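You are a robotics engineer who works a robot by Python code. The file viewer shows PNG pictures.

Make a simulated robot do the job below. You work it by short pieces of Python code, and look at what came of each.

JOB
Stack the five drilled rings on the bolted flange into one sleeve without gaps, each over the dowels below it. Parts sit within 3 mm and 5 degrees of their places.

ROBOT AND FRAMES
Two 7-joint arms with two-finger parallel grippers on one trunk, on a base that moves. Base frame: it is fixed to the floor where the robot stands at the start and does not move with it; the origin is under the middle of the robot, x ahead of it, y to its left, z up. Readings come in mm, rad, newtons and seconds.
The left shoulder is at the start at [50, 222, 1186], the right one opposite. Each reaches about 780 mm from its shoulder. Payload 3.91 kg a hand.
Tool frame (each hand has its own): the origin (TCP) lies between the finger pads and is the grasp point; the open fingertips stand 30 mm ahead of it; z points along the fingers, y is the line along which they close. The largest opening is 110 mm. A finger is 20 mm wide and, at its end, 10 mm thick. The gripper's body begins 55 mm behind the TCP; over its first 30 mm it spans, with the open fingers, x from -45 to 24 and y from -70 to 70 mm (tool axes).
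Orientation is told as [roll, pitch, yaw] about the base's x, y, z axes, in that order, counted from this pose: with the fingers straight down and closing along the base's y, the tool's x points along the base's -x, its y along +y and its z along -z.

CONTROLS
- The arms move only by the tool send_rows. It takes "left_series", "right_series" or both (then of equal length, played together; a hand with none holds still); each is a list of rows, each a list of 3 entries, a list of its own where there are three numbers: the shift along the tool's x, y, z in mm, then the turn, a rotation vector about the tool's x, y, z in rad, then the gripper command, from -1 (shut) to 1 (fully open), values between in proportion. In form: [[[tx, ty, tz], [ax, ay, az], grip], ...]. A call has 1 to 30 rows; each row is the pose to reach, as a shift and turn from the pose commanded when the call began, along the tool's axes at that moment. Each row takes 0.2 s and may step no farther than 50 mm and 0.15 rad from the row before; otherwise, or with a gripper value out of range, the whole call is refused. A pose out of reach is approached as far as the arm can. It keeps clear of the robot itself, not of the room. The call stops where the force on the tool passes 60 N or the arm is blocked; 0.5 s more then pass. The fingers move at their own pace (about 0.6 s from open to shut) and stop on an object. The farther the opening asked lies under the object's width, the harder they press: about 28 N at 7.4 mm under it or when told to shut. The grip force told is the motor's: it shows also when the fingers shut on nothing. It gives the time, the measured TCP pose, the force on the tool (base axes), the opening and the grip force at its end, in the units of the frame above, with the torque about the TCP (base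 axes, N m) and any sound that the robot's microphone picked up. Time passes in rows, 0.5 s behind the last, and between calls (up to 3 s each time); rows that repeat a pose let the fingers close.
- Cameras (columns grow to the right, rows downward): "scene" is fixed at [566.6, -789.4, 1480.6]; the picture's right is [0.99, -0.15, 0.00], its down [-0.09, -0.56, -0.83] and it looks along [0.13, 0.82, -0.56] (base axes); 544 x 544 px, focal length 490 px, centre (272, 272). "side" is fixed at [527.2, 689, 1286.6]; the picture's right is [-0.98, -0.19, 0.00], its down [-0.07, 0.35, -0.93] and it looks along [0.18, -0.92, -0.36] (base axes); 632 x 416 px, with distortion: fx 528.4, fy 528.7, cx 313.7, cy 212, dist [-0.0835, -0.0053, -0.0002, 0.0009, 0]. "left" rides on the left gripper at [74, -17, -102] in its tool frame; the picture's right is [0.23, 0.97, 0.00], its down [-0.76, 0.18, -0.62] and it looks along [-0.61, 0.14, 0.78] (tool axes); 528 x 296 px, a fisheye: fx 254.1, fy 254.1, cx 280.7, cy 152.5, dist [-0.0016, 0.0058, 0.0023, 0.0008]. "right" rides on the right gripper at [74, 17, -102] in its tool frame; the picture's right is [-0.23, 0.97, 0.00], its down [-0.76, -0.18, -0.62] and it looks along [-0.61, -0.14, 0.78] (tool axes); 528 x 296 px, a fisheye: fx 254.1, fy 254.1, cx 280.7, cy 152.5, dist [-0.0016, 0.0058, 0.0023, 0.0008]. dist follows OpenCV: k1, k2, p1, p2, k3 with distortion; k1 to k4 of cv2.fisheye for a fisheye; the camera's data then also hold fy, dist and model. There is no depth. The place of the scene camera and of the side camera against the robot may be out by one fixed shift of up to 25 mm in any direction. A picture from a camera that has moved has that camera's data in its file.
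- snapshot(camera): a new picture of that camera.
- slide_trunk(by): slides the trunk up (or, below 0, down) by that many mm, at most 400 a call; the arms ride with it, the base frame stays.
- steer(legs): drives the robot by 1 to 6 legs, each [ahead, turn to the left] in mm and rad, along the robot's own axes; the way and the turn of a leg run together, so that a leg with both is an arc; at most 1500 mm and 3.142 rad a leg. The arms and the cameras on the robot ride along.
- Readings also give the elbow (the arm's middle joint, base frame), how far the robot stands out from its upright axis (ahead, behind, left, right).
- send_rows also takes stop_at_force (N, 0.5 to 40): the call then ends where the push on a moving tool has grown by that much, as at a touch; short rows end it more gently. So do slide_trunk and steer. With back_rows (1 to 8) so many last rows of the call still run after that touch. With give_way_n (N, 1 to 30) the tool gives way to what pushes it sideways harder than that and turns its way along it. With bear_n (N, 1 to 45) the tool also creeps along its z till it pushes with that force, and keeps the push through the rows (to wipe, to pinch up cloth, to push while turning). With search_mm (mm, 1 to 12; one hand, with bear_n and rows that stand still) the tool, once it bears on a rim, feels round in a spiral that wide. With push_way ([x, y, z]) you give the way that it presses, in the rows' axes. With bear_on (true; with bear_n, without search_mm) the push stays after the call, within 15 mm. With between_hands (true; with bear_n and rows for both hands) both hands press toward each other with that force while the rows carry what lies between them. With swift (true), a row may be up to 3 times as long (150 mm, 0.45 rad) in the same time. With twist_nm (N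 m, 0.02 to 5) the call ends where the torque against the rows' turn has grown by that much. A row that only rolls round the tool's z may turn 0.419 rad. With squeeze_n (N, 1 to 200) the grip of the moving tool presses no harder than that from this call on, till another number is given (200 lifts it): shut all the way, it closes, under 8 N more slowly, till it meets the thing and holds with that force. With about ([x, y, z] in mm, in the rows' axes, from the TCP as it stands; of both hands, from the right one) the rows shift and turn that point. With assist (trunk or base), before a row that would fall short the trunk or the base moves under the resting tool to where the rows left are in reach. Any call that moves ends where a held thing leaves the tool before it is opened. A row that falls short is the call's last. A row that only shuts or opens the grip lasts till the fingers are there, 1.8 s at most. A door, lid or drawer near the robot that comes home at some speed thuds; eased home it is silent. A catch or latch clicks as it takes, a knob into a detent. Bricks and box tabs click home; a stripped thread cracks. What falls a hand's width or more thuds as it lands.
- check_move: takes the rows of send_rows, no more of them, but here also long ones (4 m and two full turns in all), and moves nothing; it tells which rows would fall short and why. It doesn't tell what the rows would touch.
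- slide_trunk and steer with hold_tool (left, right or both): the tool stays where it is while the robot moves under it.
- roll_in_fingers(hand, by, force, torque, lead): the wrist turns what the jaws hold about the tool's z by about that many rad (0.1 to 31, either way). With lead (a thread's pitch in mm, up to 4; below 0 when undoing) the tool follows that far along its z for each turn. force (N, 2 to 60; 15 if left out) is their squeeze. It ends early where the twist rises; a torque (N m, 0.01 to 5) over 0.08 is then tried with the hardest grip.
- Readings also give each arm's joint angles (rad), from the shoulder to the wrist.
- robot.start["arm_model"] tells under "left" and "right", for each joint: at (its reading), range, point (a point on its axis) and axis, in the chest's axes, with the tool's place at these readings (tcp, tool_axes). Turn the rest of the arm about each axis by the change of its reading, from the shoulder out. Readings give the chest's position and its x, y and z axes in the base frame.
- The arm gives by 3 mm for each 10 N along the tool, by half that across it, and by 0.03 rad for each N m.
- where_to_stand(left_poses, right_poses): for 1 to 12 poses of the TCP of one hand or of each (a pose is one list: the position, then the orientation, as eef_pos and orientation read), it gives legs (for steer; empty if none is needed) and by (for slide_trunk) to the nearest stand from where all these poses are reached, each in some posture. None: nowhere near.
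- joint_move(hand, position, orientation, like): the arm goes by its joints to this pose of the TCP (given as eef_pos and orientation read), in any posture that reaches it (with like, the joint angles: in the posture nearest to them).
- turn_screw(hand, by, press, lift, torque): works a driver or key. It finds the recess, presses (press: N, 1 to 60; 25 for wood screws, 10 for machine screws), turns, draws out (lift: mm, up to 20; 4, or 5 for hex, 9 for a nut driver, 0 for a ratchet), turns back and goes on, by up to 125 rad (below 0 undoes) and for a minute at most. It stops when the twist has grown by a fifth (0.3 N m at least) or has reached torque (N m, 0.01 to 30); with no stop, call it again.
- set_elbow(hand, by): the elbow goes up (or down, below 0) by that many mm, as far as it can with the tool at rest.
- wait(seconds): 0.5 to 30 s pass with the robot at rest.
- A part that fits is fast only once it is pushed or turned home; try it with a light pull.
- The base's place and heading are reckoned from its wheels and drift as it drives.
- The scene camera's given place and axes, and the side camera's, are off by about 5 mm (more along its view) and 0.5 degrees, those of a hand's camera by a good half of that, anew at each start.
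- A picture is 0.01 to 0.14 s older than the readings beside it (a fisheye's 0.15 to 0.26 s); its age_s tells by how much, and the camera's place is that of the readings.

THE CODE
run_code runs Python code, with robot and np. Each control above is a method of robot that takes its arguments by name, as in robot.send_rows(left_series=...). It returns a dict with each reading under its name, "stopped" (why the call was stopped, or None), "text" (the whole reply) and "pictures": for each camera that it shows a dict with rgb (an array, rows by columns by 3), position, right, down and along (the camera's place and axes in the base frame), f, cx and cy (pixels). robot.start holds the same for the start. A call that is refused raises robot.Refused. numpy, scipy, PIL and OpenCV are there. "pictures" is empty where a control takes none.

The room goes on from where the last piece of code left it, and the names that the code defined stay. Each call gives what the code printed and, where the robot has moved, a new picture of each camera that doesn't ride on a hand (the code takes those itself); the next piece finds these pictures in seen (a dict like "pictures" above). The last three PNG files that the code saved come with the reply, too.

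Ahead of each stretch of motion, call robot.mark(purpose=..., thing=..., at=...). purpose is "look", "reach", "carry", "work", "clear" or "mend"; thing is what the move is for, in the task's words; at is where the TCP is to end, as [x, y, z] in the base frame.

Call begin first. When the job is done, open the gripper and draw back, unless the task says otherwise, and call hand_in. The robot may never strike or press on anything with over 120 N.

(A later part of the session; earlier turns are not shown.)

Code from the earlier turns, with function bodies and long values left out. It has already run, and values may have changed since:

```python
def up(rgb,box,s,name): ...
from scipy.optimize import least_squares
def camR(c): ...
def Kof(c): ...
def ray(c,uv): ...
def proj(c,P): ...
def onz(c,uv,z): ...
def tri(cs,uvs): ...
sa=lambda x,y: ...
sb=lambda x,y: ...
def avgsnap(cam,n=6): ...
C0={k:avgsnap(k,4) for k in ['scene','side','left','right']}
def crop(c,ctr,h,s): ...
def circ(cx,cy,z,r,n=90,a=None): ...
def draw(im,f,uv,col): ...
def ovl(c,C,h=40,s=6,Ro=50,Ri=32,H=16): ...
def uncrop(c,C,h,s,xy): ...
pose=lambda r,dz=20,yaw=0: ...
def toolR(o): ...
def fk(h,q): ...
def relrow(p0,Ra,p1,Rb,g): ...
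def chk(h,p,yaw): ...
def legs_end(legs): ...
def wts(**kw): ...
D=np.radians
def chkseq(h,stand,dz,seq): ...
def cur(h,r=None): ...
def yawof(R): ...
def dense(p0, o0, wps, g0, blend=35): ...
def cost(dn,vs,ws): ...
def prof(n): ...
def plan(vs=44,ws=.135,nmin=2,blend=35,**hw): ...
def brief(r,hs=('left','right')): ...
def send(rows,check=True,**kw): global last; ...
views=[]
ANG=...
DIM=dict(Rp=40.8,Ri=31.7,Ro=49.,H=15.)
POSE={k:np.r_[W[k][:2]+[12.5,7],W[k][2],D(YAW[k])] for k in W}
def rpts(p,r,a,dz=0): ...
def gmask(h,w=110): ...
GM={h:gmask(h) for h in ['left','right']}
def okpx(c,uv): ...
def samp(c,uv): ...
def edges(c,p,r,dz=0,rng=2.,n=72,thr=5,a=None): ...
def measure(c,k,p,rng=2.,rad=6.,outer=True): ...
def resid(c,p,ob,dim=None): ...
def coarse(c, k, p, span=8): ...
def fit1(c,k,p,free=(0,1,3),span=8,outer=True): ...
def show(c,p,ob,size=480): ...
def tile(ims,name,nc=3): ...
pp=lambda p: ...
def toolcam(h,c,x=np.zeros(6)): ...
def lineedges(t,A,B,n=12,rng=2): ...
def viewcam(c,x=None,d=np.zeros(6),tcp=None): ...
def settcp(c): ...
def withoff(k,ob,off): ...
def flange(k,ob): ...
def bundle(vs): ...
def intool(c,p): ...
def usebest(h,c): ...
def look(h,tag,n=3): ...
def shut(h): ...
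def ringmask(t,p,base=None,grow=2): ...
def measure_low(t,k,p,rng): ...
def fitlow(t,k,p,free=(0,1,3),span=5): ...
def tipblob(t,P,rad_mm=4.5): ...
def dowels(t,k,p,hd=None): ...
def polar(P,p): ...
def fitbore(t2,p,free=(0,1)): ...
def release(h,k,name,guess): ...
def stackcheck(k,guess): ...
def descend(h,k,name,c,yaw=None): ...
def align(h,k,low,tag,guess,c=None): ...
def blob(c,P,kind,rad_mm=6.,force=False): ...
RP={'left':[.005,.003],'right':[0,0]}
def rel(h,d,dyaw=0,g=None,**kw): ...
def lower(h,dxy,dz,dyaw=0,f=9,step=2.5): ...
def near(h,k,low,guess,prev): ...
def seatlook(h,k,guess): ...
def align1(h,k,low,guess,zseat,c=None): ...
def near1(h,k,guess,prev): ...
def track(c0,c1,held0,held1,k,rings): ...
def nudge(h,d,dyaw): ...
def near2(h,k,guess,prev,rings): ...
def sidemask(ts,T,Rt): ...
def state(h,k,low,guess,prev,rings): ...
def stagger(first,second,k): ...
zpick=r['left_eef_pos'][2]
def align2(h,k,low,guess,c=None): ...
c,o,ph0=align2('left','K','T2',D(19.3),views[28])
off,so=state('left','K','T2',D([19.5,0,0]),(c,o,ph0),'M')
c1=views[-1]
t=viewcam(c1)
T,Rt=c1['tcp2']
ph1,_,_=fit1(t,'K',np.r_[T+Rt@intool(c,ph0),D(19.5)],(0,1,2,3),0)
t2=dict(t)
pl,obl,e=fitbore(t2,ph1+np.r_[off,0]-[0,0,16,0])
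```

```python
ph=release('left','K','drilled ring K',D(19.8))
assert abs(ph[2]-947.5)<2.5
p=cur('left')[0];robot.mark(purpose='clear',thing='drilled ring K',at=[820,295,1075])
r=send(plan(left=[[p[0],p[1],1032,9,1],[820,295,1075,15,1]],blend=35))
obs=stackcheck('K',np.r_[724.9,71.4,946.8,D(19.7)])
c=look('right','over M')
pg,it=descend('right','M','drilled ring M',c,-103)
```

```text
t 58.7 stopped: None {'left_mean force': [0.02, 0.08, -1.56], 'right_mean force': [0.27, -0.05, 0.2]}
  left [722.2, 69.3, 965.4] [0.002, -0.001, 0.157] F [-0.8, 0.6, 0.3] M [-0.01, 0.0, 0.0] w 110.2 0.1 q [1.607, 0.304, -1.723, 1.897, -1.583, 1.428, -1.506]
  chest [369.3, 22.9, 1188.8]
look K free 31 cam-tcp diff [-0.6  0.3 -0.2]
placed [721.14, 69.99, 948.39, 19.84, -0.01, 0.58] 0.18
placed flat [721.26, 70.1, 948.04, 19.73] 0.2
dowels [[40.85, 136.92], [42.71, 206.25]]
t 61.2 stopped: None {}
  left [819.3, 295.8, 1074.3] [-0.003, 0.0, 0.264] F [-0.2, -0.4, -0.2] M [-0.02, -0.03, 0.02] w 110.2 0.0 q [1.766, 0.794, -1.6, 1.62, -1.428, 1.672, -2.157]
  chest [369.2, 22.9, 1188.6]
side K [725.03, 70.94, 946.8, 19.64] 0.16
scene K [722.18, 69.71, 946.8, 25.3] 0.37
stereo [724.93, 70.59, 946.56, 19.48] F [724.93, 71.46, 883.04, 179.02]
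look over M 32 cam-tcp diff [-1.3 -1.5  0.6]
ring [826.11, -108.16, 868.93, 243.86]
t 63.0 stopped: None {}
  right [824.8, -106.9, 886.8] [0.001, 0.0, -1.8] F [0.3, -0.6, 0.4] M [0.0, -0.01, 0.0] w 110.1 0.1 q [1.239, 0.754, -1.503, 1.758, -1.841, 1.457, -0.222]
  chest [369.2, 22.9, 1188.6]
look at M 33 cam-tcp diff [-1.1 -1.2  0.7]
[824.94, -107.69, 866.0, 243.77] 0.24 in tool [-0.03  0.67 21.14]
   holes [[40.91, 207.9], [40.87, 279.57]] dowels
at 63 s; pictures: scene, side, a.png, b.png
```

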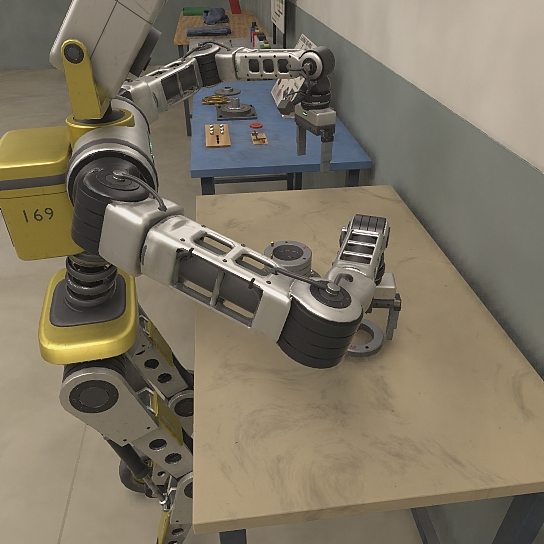

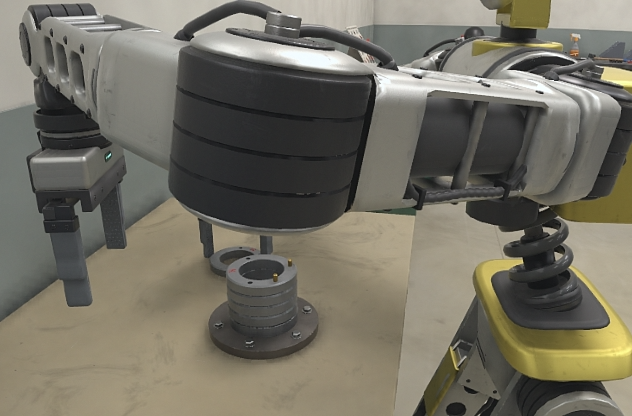

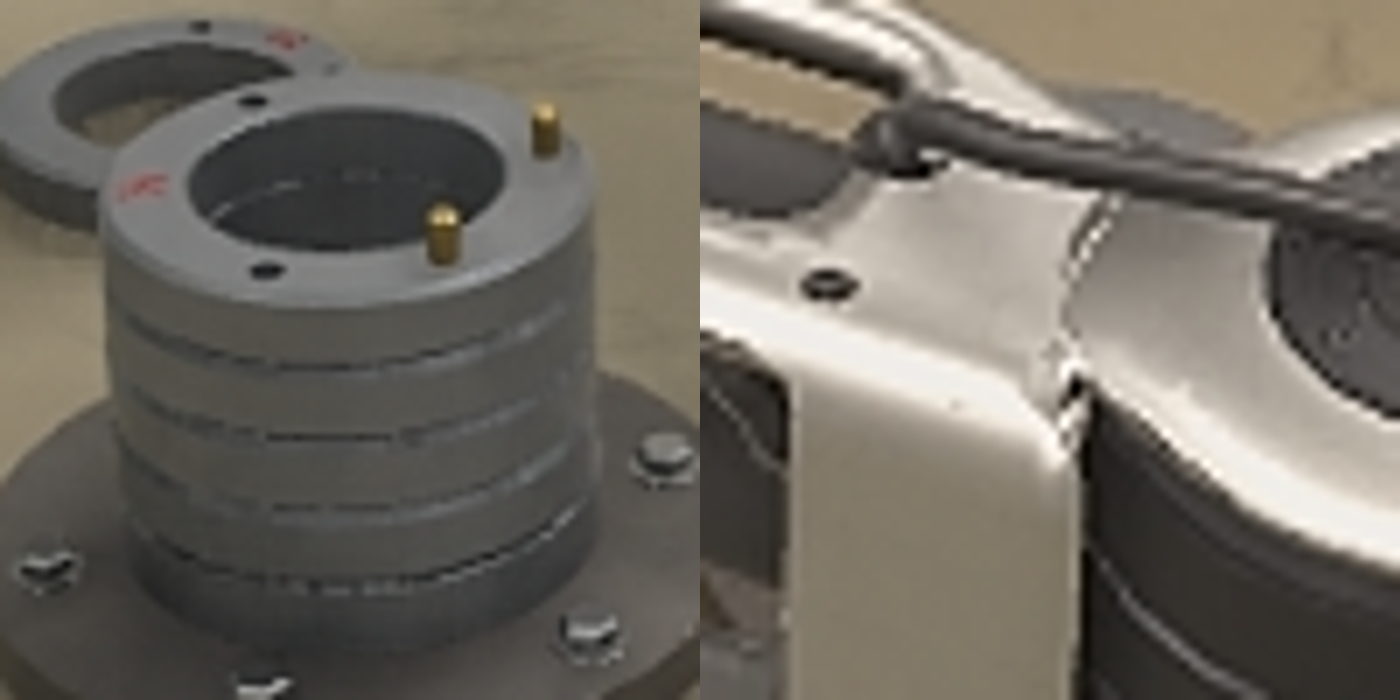

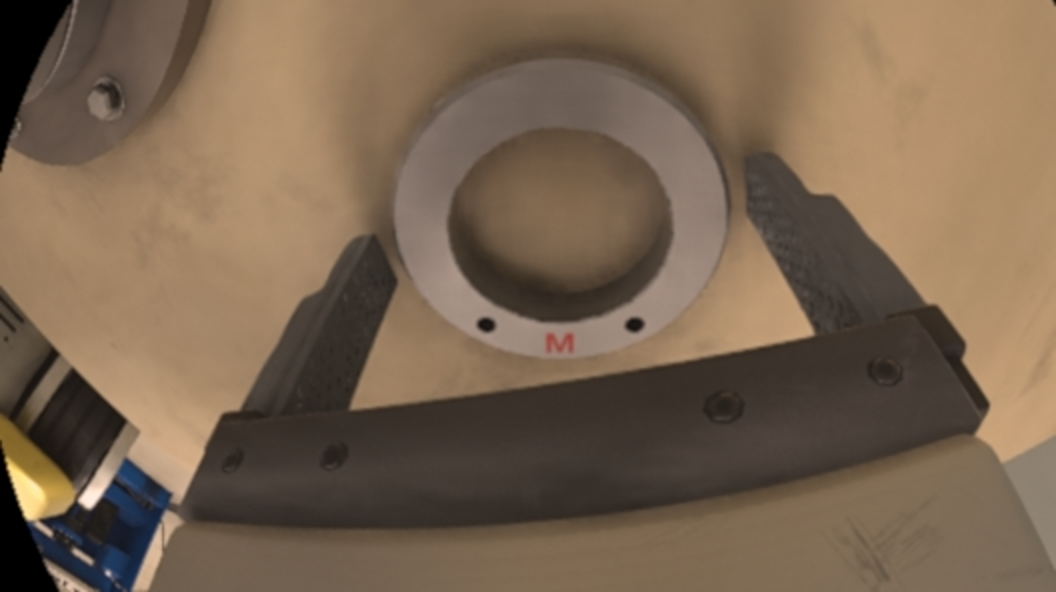

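```python
POSE['K2']=np.r_[725.03,70.94,946.8,D(19.7)];ANG['M']['h']=[-35.7,35.7];ANG['K']['d']=[114.6,186.0]
r=send({'right_series':[[[0,0,2.2],[0,0,0],1],[[0,0,2.2],[0,0,0],-1]]},check=False);assert 96<r['right_gripper_width']<102 and r['right_gripper_force']>20
RP['right']=r['right_orientation'][:2];zpick=r['right_eef_pos'][2]
tgt=19.7+150.3;F=POSE['K2'];yw=np.degrees(r['right_orientation'][2])+tgt-np.degrees(pg[3]);p0=cur('right')[0]
robot.mark(purpose='carry',thing='drilled ring M',at=[725,72,zpick+94])
r=send(plan(right=[[p0[0],p0[1],1030,-108,-1,*RP['right']],[725.3,72,zpick+94+41,yw,-1,*RP['right']]],blend=50))
c,o,ph0=align2('right','M','K2',D(tgt))
```

```text
t 64.1 stopped: None {}
  right [825.1, -107.9, 886.9] [0.001, 0.0, -1.798] F [0.3, 0.2, -0.2] M [0.11, 0.22, -0.02] w 99.3 27.6 q [1.236, 0.752, -1.503, 1.751, -1.843, 1.454, -0.227]
  chest [369.2, 22.9, 1188.6]
t 67.4 stopped: None {}
  right [726.4, 71.3, 1019.2] [-0.001, 0.002, -3.08] F [-0.2, 0.4, -5.0] M [0.02, -0.03, -0.02] w 99.3 27.8 q [1.484, 0.248, -1.412, 1.841, -1.618, 1.728, 1.632]
  chest [369.5, 22.9, 1188.7]
look M over 34 cam-tcp diff [ 1.4 -0.6  1.9]
held [726.71, 70.21, 1003.25, 170.26, 0.16, -0.47] 0.22
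held flat [726.57, 70.26, 1002.89, 170.36] 0.23 in tool [-0.6   0.69 17.26]
low [725.62, 71.71, 946.8, 19.7] 0.17 offset [ -0.95   1.45 -56.09]
low z [725.49, 71.74, 946.62, 19.7] 0.17 offset [ -1.08   1.47 -56.27]
side held [726.96, 70.76, 1002.89, 170.36] 0.27 across -1.78
JOINT offset [-1.07, 1.37, -55.98, 0.0] gap 40.0
holes [[41.0, 134.29], [40.69, 206.18]] dowels [[41.33, 133.38], [40.92, 204.97]]
dowel-hole [[-0.81, 2.06], [-1.64, 2.06]]
at 67 s; pictures: scene, side, a.png
```

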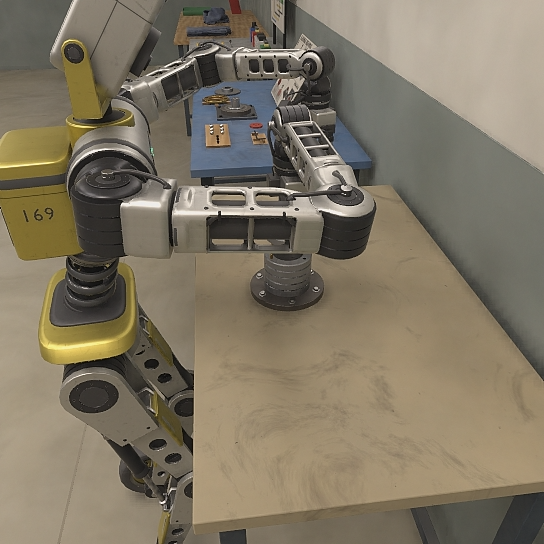

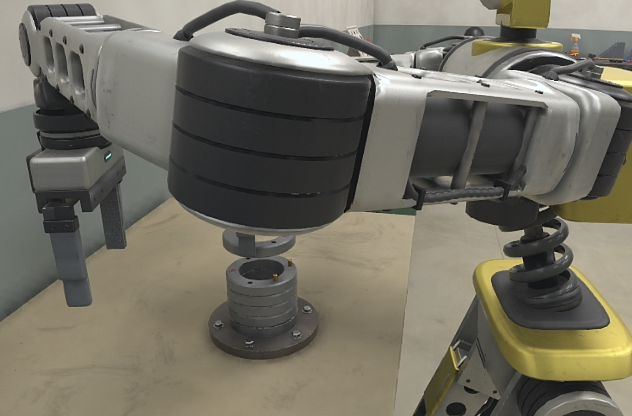

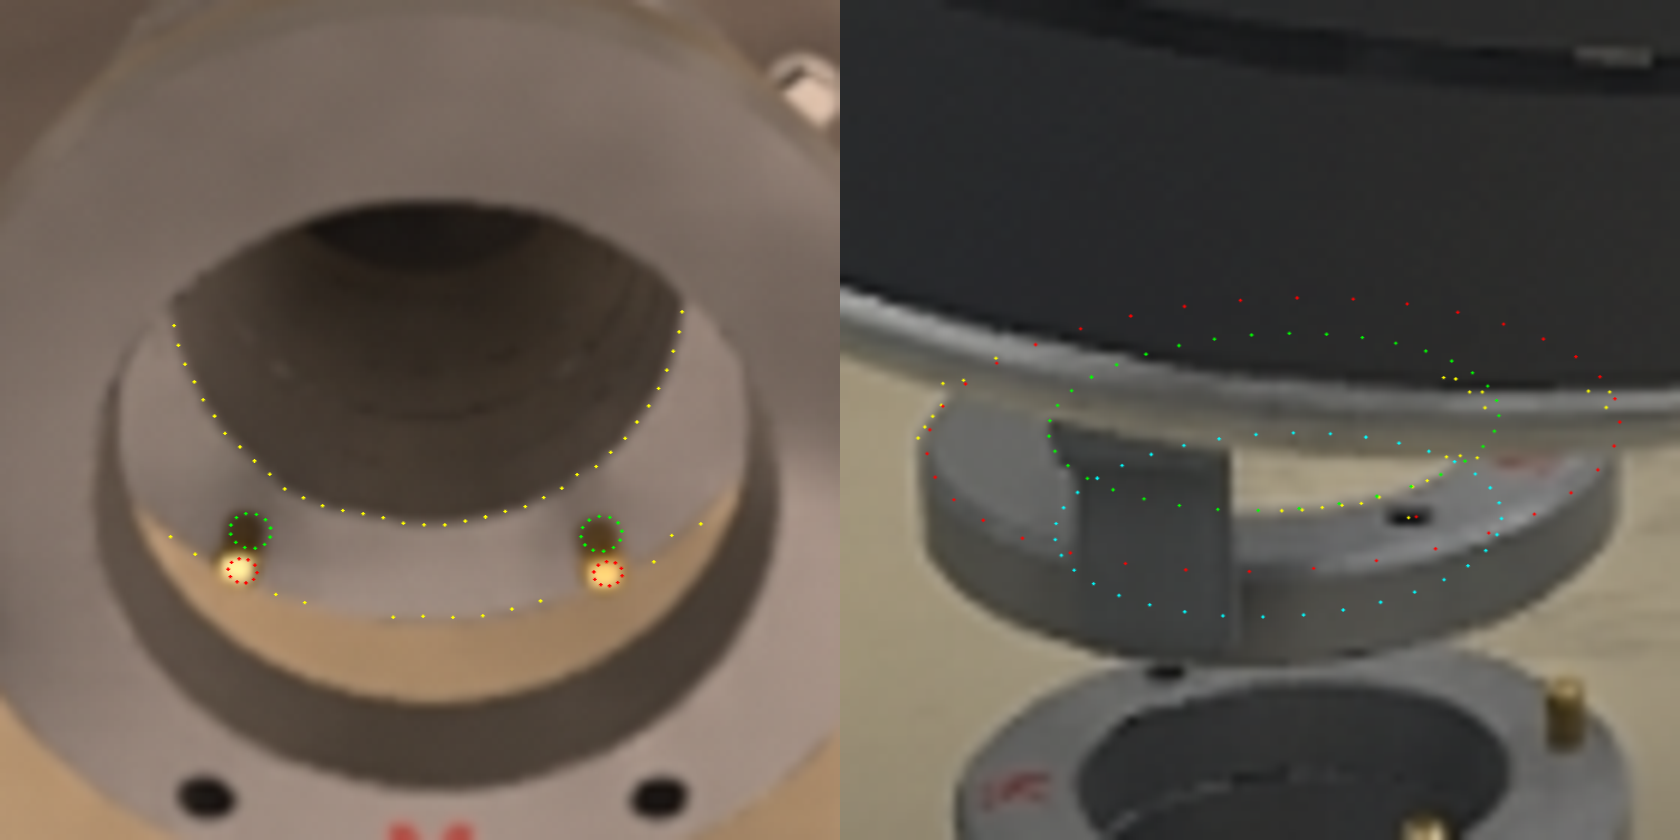

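```python
o[3]=D(-1.05);o[:2]=[-1.1,1.42]
send(rel('right',[-1.25,1.2,-26.5],-1.05,vs=14))
off,so=state('right','M','K2',D([169.3,0,0]),(c,o,ph0),'')
on=near2('right','M',D(169.3),(c,o,ph0),'')
```

```text
t 68.6 stopped: None {}
  right [725.5, 73.3, 993.4] [-0.003, -0.004, -3.096] F [-0.1, 0.1, -5.8] M [0.0, -0.01, 0.04] w 99.3 27.6 q [1.436, 0.248, -1.452, 1.838, -1.669, 1.686, 1.644]
  chest [369.5, 22.9, 1188.7]
look M state 35 cam-tcp diff [ 0.1 -0.7  0.1]
held [725.03, 72.27, 976.55, 169.36, 0.15, 0.01] 0.2
   bolt [782. 103. 870.] [ 1.75 -0.32] 0.88
   table [ 560. -280.  853.] [ 1.75 -1.37] 0.96
   table [ 610. -230.  853.] [ 1.69 -1.53] 0.98
   table [ 610. -180.  853.] [ 1.82 -1.16] 0.98
   table [610. 370. 853.] [1.66 0.09] 0.98
   table [610. 420. 853.] [ 1.7  -0.05] 0.96
   table [ 660. -230.  853.] [ 1.63 -1.64] 0.95
   table [ 660. -180.  853.] [ 1.62 -1.48] 0.99
   table [660. 320. 853.] [ 1.13 -0.76] 0.92
   table [660. 370. 853.] [ 1.53 -0.01] 0.95
   table [660. 420. 853.] [1.59 0.05] 0.96
   table [ 710. -180.  853.] [ 1.51 -1.46] 0.98
   table [ 710. -130.  853.] [ 1.84 -1.34] 0.88
   table [710. -80. 853.] [ 1.54 -0.85] 0.87
   table [710. 420. 853.] [1.51 0.13] 0.93
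   table [810. 270. 853.] [1.58 0.05] 0.89
pose correction [-0.4, 1.63, 0.27, 0.12, 0.03, -0.33] ring [-0.42  1.7   0.27] rms 1.01
HAND bottom offset [  0.86  -2.34 -13.91] yaw 0.28
SIDE [725.39, 72.84, 976.71, 169.62, 0.15, 0.01] 0.18 bottom offset [ -0.36  -1.94 -13.91] n2 [0.95 0.3 ] across: side -0.92 hand 0.12
look M near 36 cam-tcp diff [ 0.  -0.4  0.1]
   bolt [782. 103. 870.] [ 2.05 -0.34] 0.88
   table [ 560. -280.  853.] [ 1.86 -1.22] 0.95
   table [ 610. -230.  853.] [ 1.84 -1.33] 0.98
   table [ 610. -180.  853.] [ 1.98 -1.04] 0.98
   table [610. 370. 853.] [1.75 0.03] 0.97
   table [610. 420. 853.] [ 1.71 -0.15] 0.96
   table [ 660. -230.  853.] [ 1.76 -1.37] 0.95
   table [ 660. -180.  853.] [ 1.8  -1.26] 0.99
   table [660. 320. 853.] [ 1.26 -0.9 ] 0.91
   table [660. 370. 853.] [ 1.68 -0.1 ] 0.95
   table [660. 420. 853.] [1.76 0.04] 0.96
   table [ 710. -180.  853.] [ 1.73 -1.31] 0.98
   table [ 710. -130.  853.] [ 2.01 -1.24] 0.88
   table [710. -80. 853.] [ 1.85 -0.8 ] 0.87
   table [710. 420. 853.] [1.57 0.03] 0.93
   table [810. 270. 853.] [ 1.84 -0.04] 0.89
pose correction [-0.35, 1.84, 0.22, 0.14, 0.02, -0.31] ring [-0.36  1.92  0.22] rms 1.01
OFFSET now [0.75, -2.36, -29.96, 0.2]
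bore offset [  1.22  -3.08 -29.96] 0.29
at 69 s; pictures: scene, side, a.png
```

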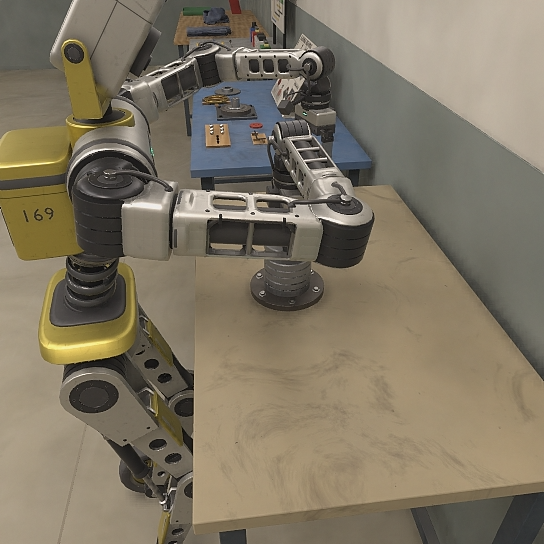

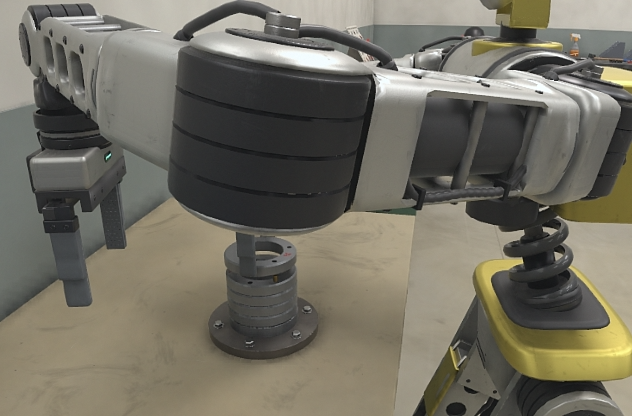

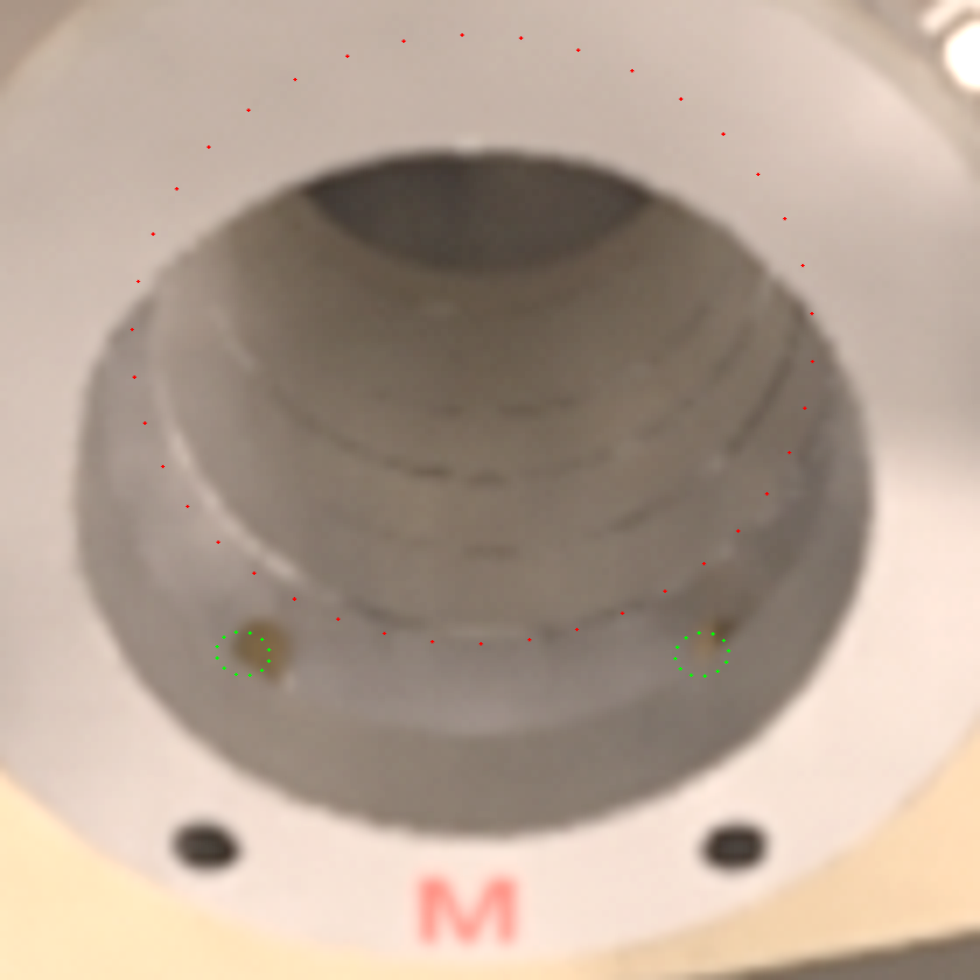

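```python
import io,contextlib
_track=track
def track(*a):
    b=io.StringIO()
    with contextlib.redirect_stdout(b): r=_track(*a)
    L=b.getvalue().splitlines();print(len(L)-1,'patches;',L[-1]);return r
nudge('right',[.3,-2.2,-2.8],.15)
off,so=state('right','M','K2',D([169.4,0,0]),(c,o,ph0),'')
on=near2('right','M',D(169.4),(c,o,ph0),'')
```

```text
t 69.2 stopped: None {}
  right [724.9, 71.0, 992.3] [-0.003, -0.004, -3.096] F [-0.6, 1.0, -5.4] M [0.0, -0.03, 0.0] w 99.3 28.0 q [1.435, 0.255, -1.454, 1.845, -1.672, 1.682, 1.642]
  chest [369.5, 22.9, 1188.7]
look M state 37 cam-tcp diff [ 1.7 -2.   0.7]
held [725.2, 69.32, 975.68, 169.41, 0.09, 0.01] 0.2
16 patches; pose correction [-0.41, 3.31, -0.84, 0.1, 0.03, -0.38] ring [-0.43  3.38 -0.85] rms 1.27
HAND bottom offset [  0.7   -1.04 -11.93] yaw 0.28
SIDE [725.1, 70.84, 974.73, 169.27, 0.09, 0.01] 0.12 bottom offset [ -0.07   0.08 -11.93] n2 [0.95 0.3 ] across: side -0.04 hand 0.36
look M near 38 cam-tcp diff [ 0.9 -1.   0.4]
14 patches; pose correction [-0.81, 3.78, -0.99, 0.14, 0.02, -0.4] ring [-0.83  3.87 -0.99] rms 1.41
OFFSET now [0.65, -0.99, -28.0, 0.27]
bore offset [  0.32  -1.52 -28.  ] 0.25
at 69 s; pictures: scene, side, a.png
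```

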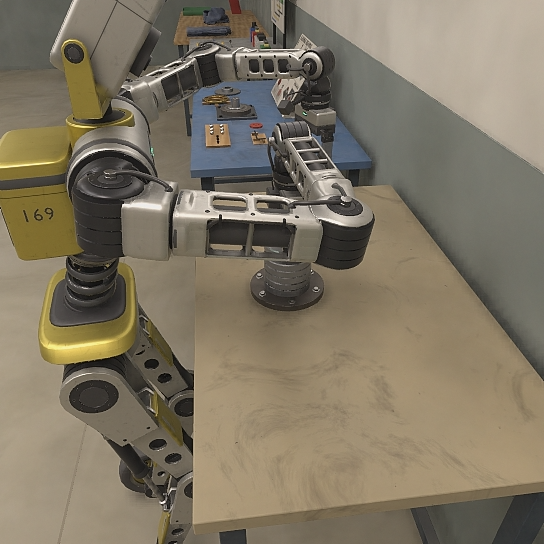

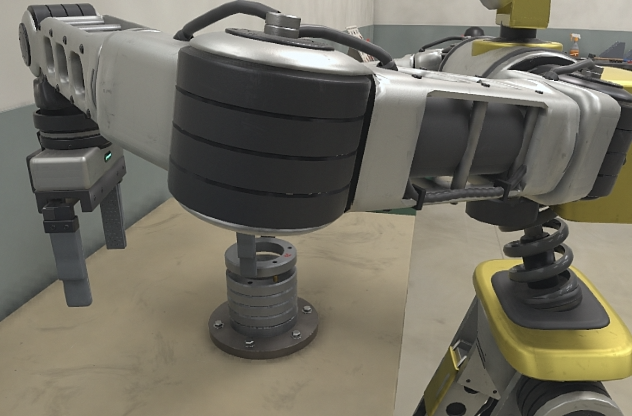

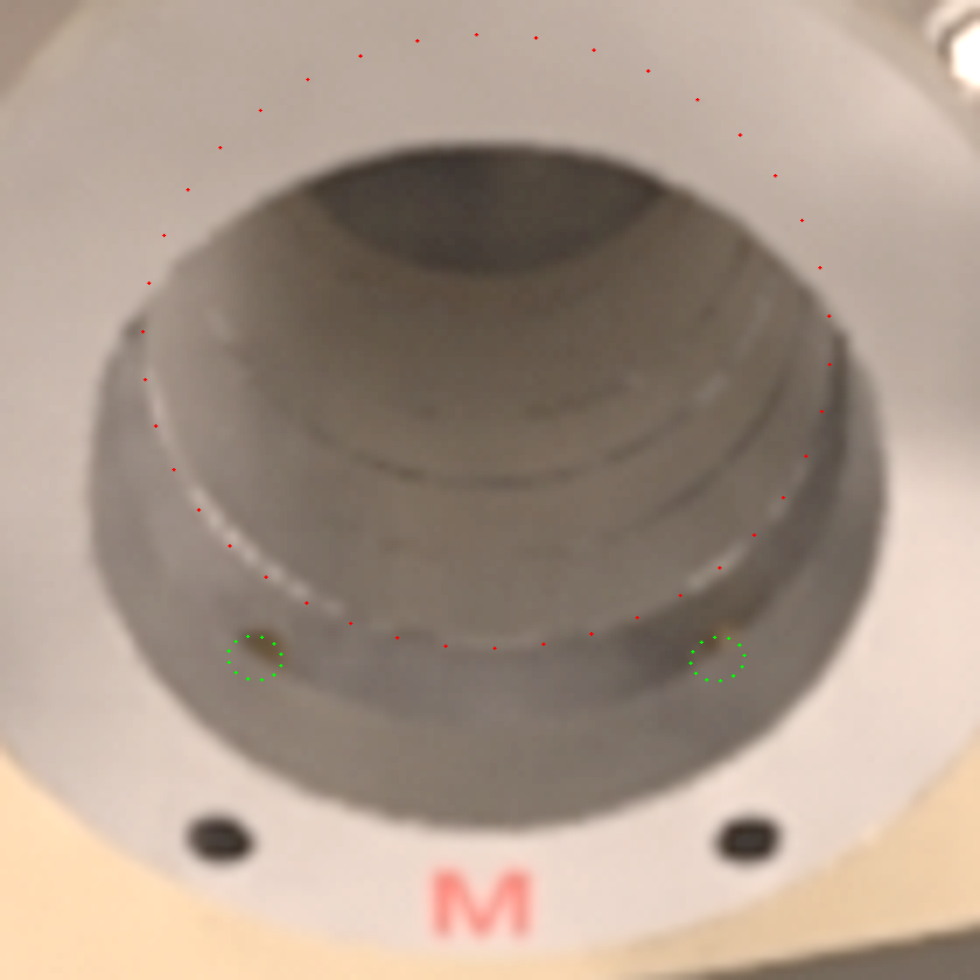

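```python
print([views[i]['age_s'] for i in (34,35,37,38)])
r=robot.wait(seconds=0.5);last=r;brief(r,['right'])
off,so=state('right','M','K2',D([169.4,0,0]),(c,o,ph0),'')
on=near2('right','M',D(169.4),(c,o,ph0),'')
```

```text
[0.181, 0.164, 0.181, 0.181]
t 69.7 stopped: None {'left_mean force': [-0.06, 0.03, -0.09], 'right_mean force': [0.17, -0.1, -5.5]}
  right [724.9, 71.0, 992.3] [-0.003, -0.004, -3.096] F [-0.4, 0.1, -6.0] M [-0.01, 0.0, 0.0] w 99.3 28.3 q [1.435, 0.255, -1.454, 1.845, -1.672, 1.682, 1.642]
  chest [369.5, 23.0, 1188.7]
look M state 39 cam-tcp diff [ 1.7 -2.   0.7]
held [725.18, 69.3, 975.64, 169.34, 0.23, 0.07] 0.2
15 patches; pose correction [-0.36, 2.63, -1.48, 0.09, 0.02, -0.39] ring [-0.37  2.69 -1.48] rms 1.06
HAND bottom offset [  0.68  -0.37 -11.25] yaw 0.36
SIDE [725.38, 69.63, 974.05, 169.17, 0.23, 0.07] 0.12 bottom offset [ -0.33   1.24 -11.25] n2 [0.95 0.3 ] across: side 0.06 hand 0.54
look M near 40 cam-tcp diff [ 0.8 -1.   0.4]
14 patches; pose correction [-0.76, 3.18, -1.65, 0.13, 0.01, -0.4] ring [-0.77  3.27 -1.65] rms 1.2
OFFSET now [0.61, -0.37, -27.35, 0.29]
bore offset [  0.08  -0.47 -27.35] 0.38
at 70 s; pictures: scene, side, a.png
```

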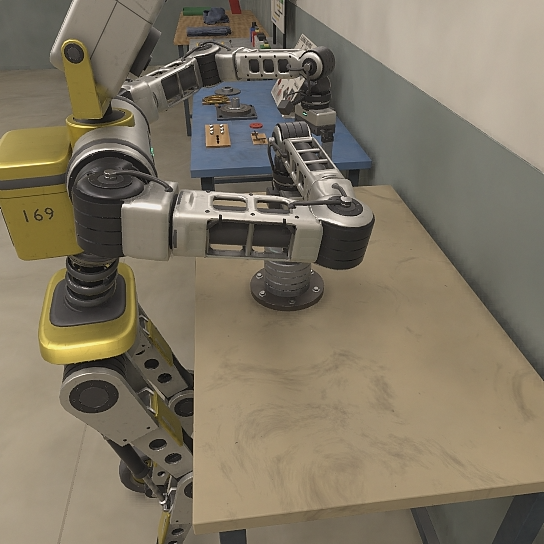

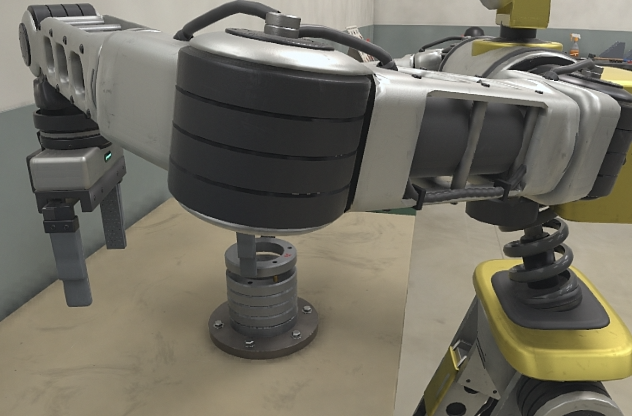

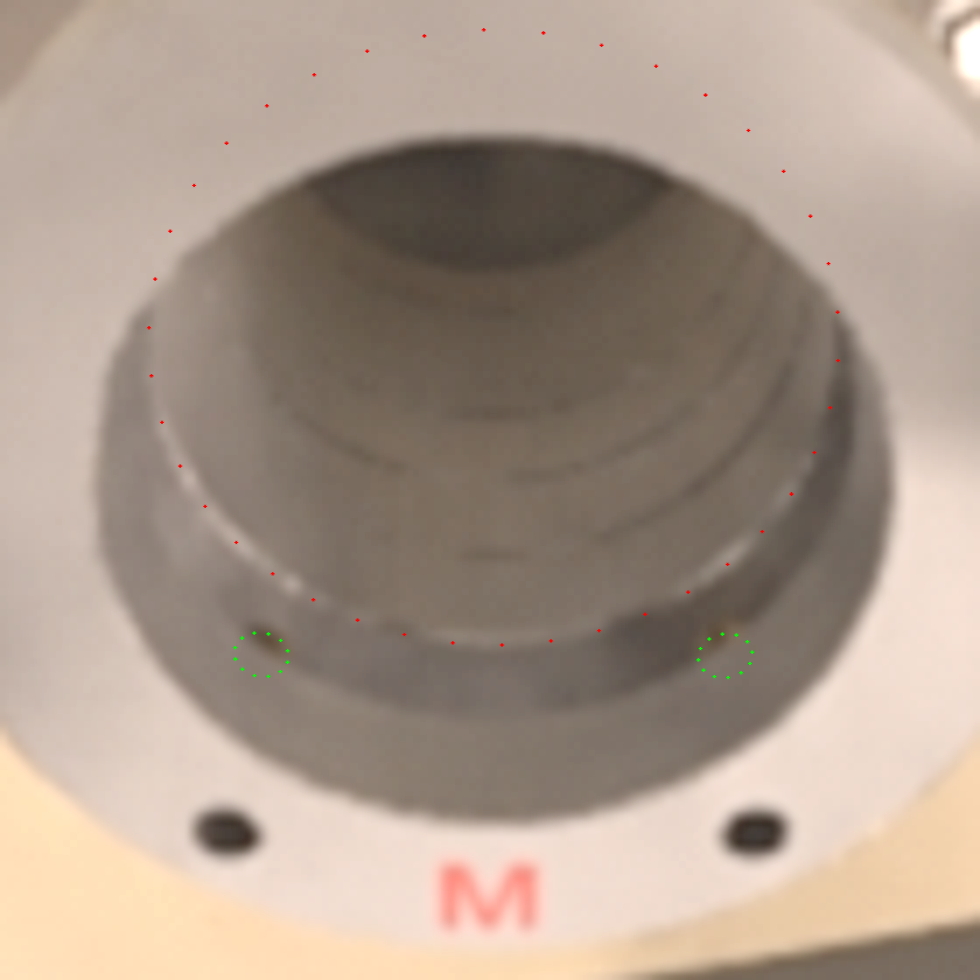

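```python
r=lower('right',[.25,-.3],14.5,.1,f=9)
seatlook('right','M',D(169.4));print('expected z',zpick+94)
```

```text
t 71.4 stopped: None {}
  right [724.5, 71.3, 980.4] [0.004, -0.001, -3.098] F [-0.4, -1.8, 0.7] M [0.21, 0.0, 0.06] w 99.3 28.0 q [1.415, 0.255, -1.477, 1.845, -1.7, 1.667, 1.641]
  chest [369.0, 22.9, 1188.8]
sank [ 1.7 -1.8 12.4]
look M down 41 cam-tcp diff [ 1.  -1.5 -0. ]
[724.5, 69.72, 963.34, 169.1, 0.14, -0.04] 0.2 [-0.5  0.7 17.1]
expected z 980.9
at 71 s; pictures: scene, side, a.png
```

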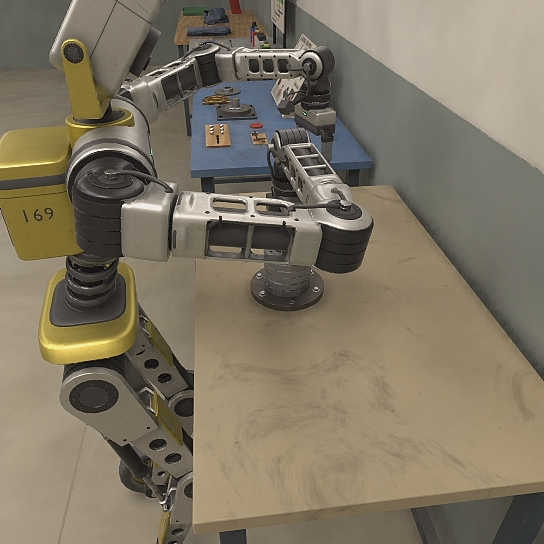

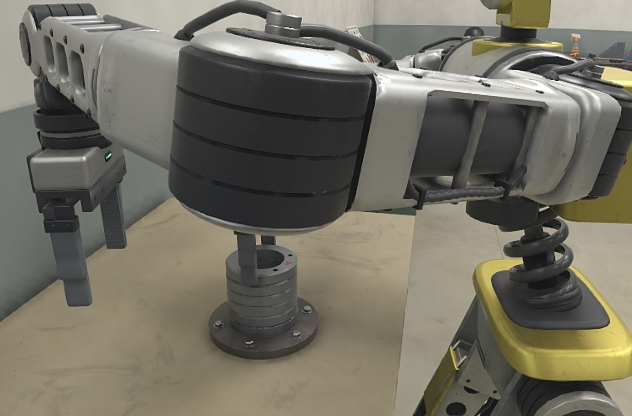

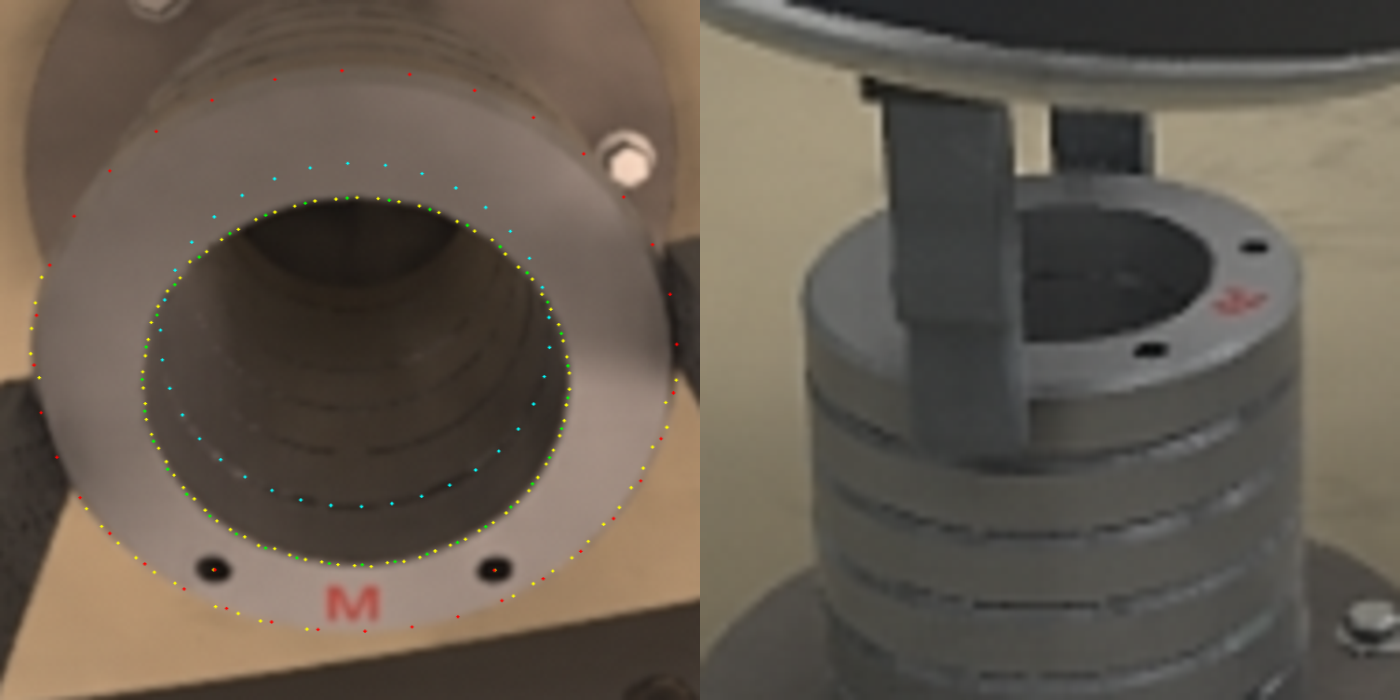

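```python
ph=release('right','M','drilled ring M',D(169.2))
assert abs(ph[2]-963)<2.5
p=cur('right')[0];robot.mark(purpose='clear',thing='drilled ring M',at=[790,-150,1100])
r=send(plan(right=[[p[0],p[1],1050,-177,1],[790,-150,1100,-177,1]],blend=35))
obs=stackcheck('M',np.r_[725,71.2,962.8,D(169.2)])
ims=[]
for cam,ts,ob in obs:
    h=64 if cam=='side' else 48;im,f=crop(ts,proj(ts,[725,71,910])[0],h,768//(2*h));u=ts['position'][:2]-POSE['F'][:2];a0=np.arctan2(u[1],u[0])
    for i in range(6): draw(im,f,proj(ts,circ(*POSE['F'][:2],POSE['F'][2]+16*i,49,a=a0+D([-85,-60,60,85]))),(255,0,0))
    ims.append(im)
tile(ims,'a.png')
```

```text
t 72.4 stopped: None {'left_mean force': [-0.04, 0.04, 0.14], 'right_mean force': [-0.23, -0.14, -2.01]}
  right [724.8, 71.4, 980.6] [0.003, -0.003, -3.098] F [0.3, 0.1, 0.1] M [-0.01, 0.0, 0.0] w 110.0 0.1 q [1.415, 0.257, -1.475, 1.843, -1.698, 1.667, 1.641]
  chest [369.3, 22.9, 1188.7]
look M free 42 cam-tcp diff [ 1.1 -1.6 -0.1]
placed [724.96, 69.7, 963.67, 169.2, 0.07, -0.5] 0.18
placed flat [724.82, 69.75, 963.28, 169.3] 0.2
t 74.8 stopped: None {}
  right [788.2, -150.9, 1096.8] [-0.003, -0.001, -3.089] F [0.8, -0.8, -0.2] M [0.02, 0.0, 0.04] w 110.0 0.0 q [1.67, 0.935, -1.354, 1.957, -1.4, 1.82, 1.107]
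  chest [369.2, 22.9, 1188.8]
side M [724.86, 70.78, 962.8, 169.43] 0.15
scene M [720.56, 74.3, 962.8, 141.94] 0.38
stereo [723.74, 73.18, 964.0, 168.47] F [724.93, 71.46, 883.04, 179.02]
at 75 s; pictures: scene, side, a.png
```

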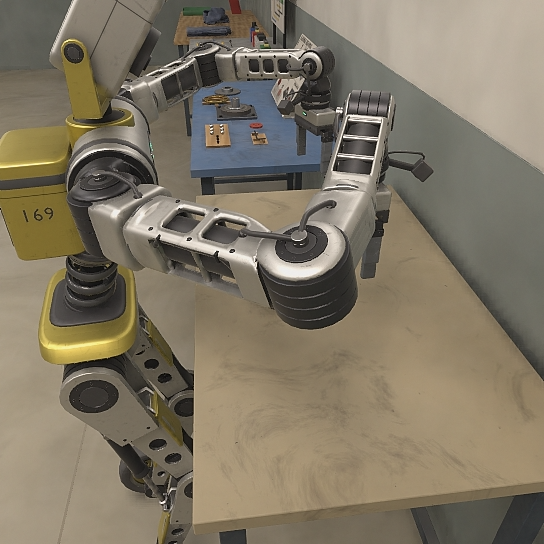

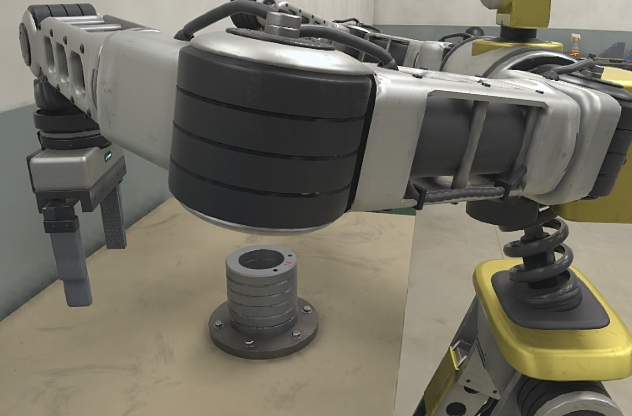

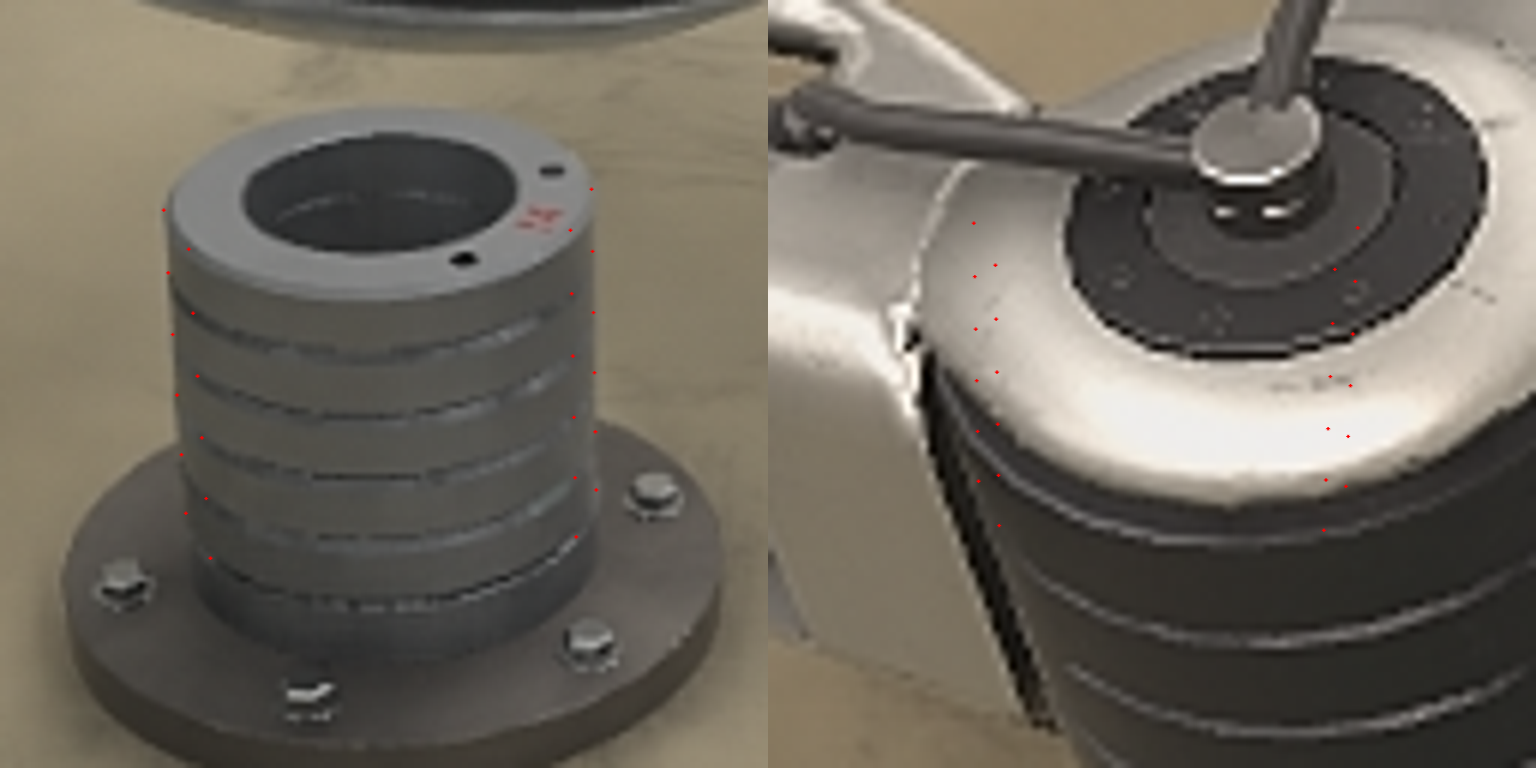

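Request:
hand_in()

```text
Handed in.
```

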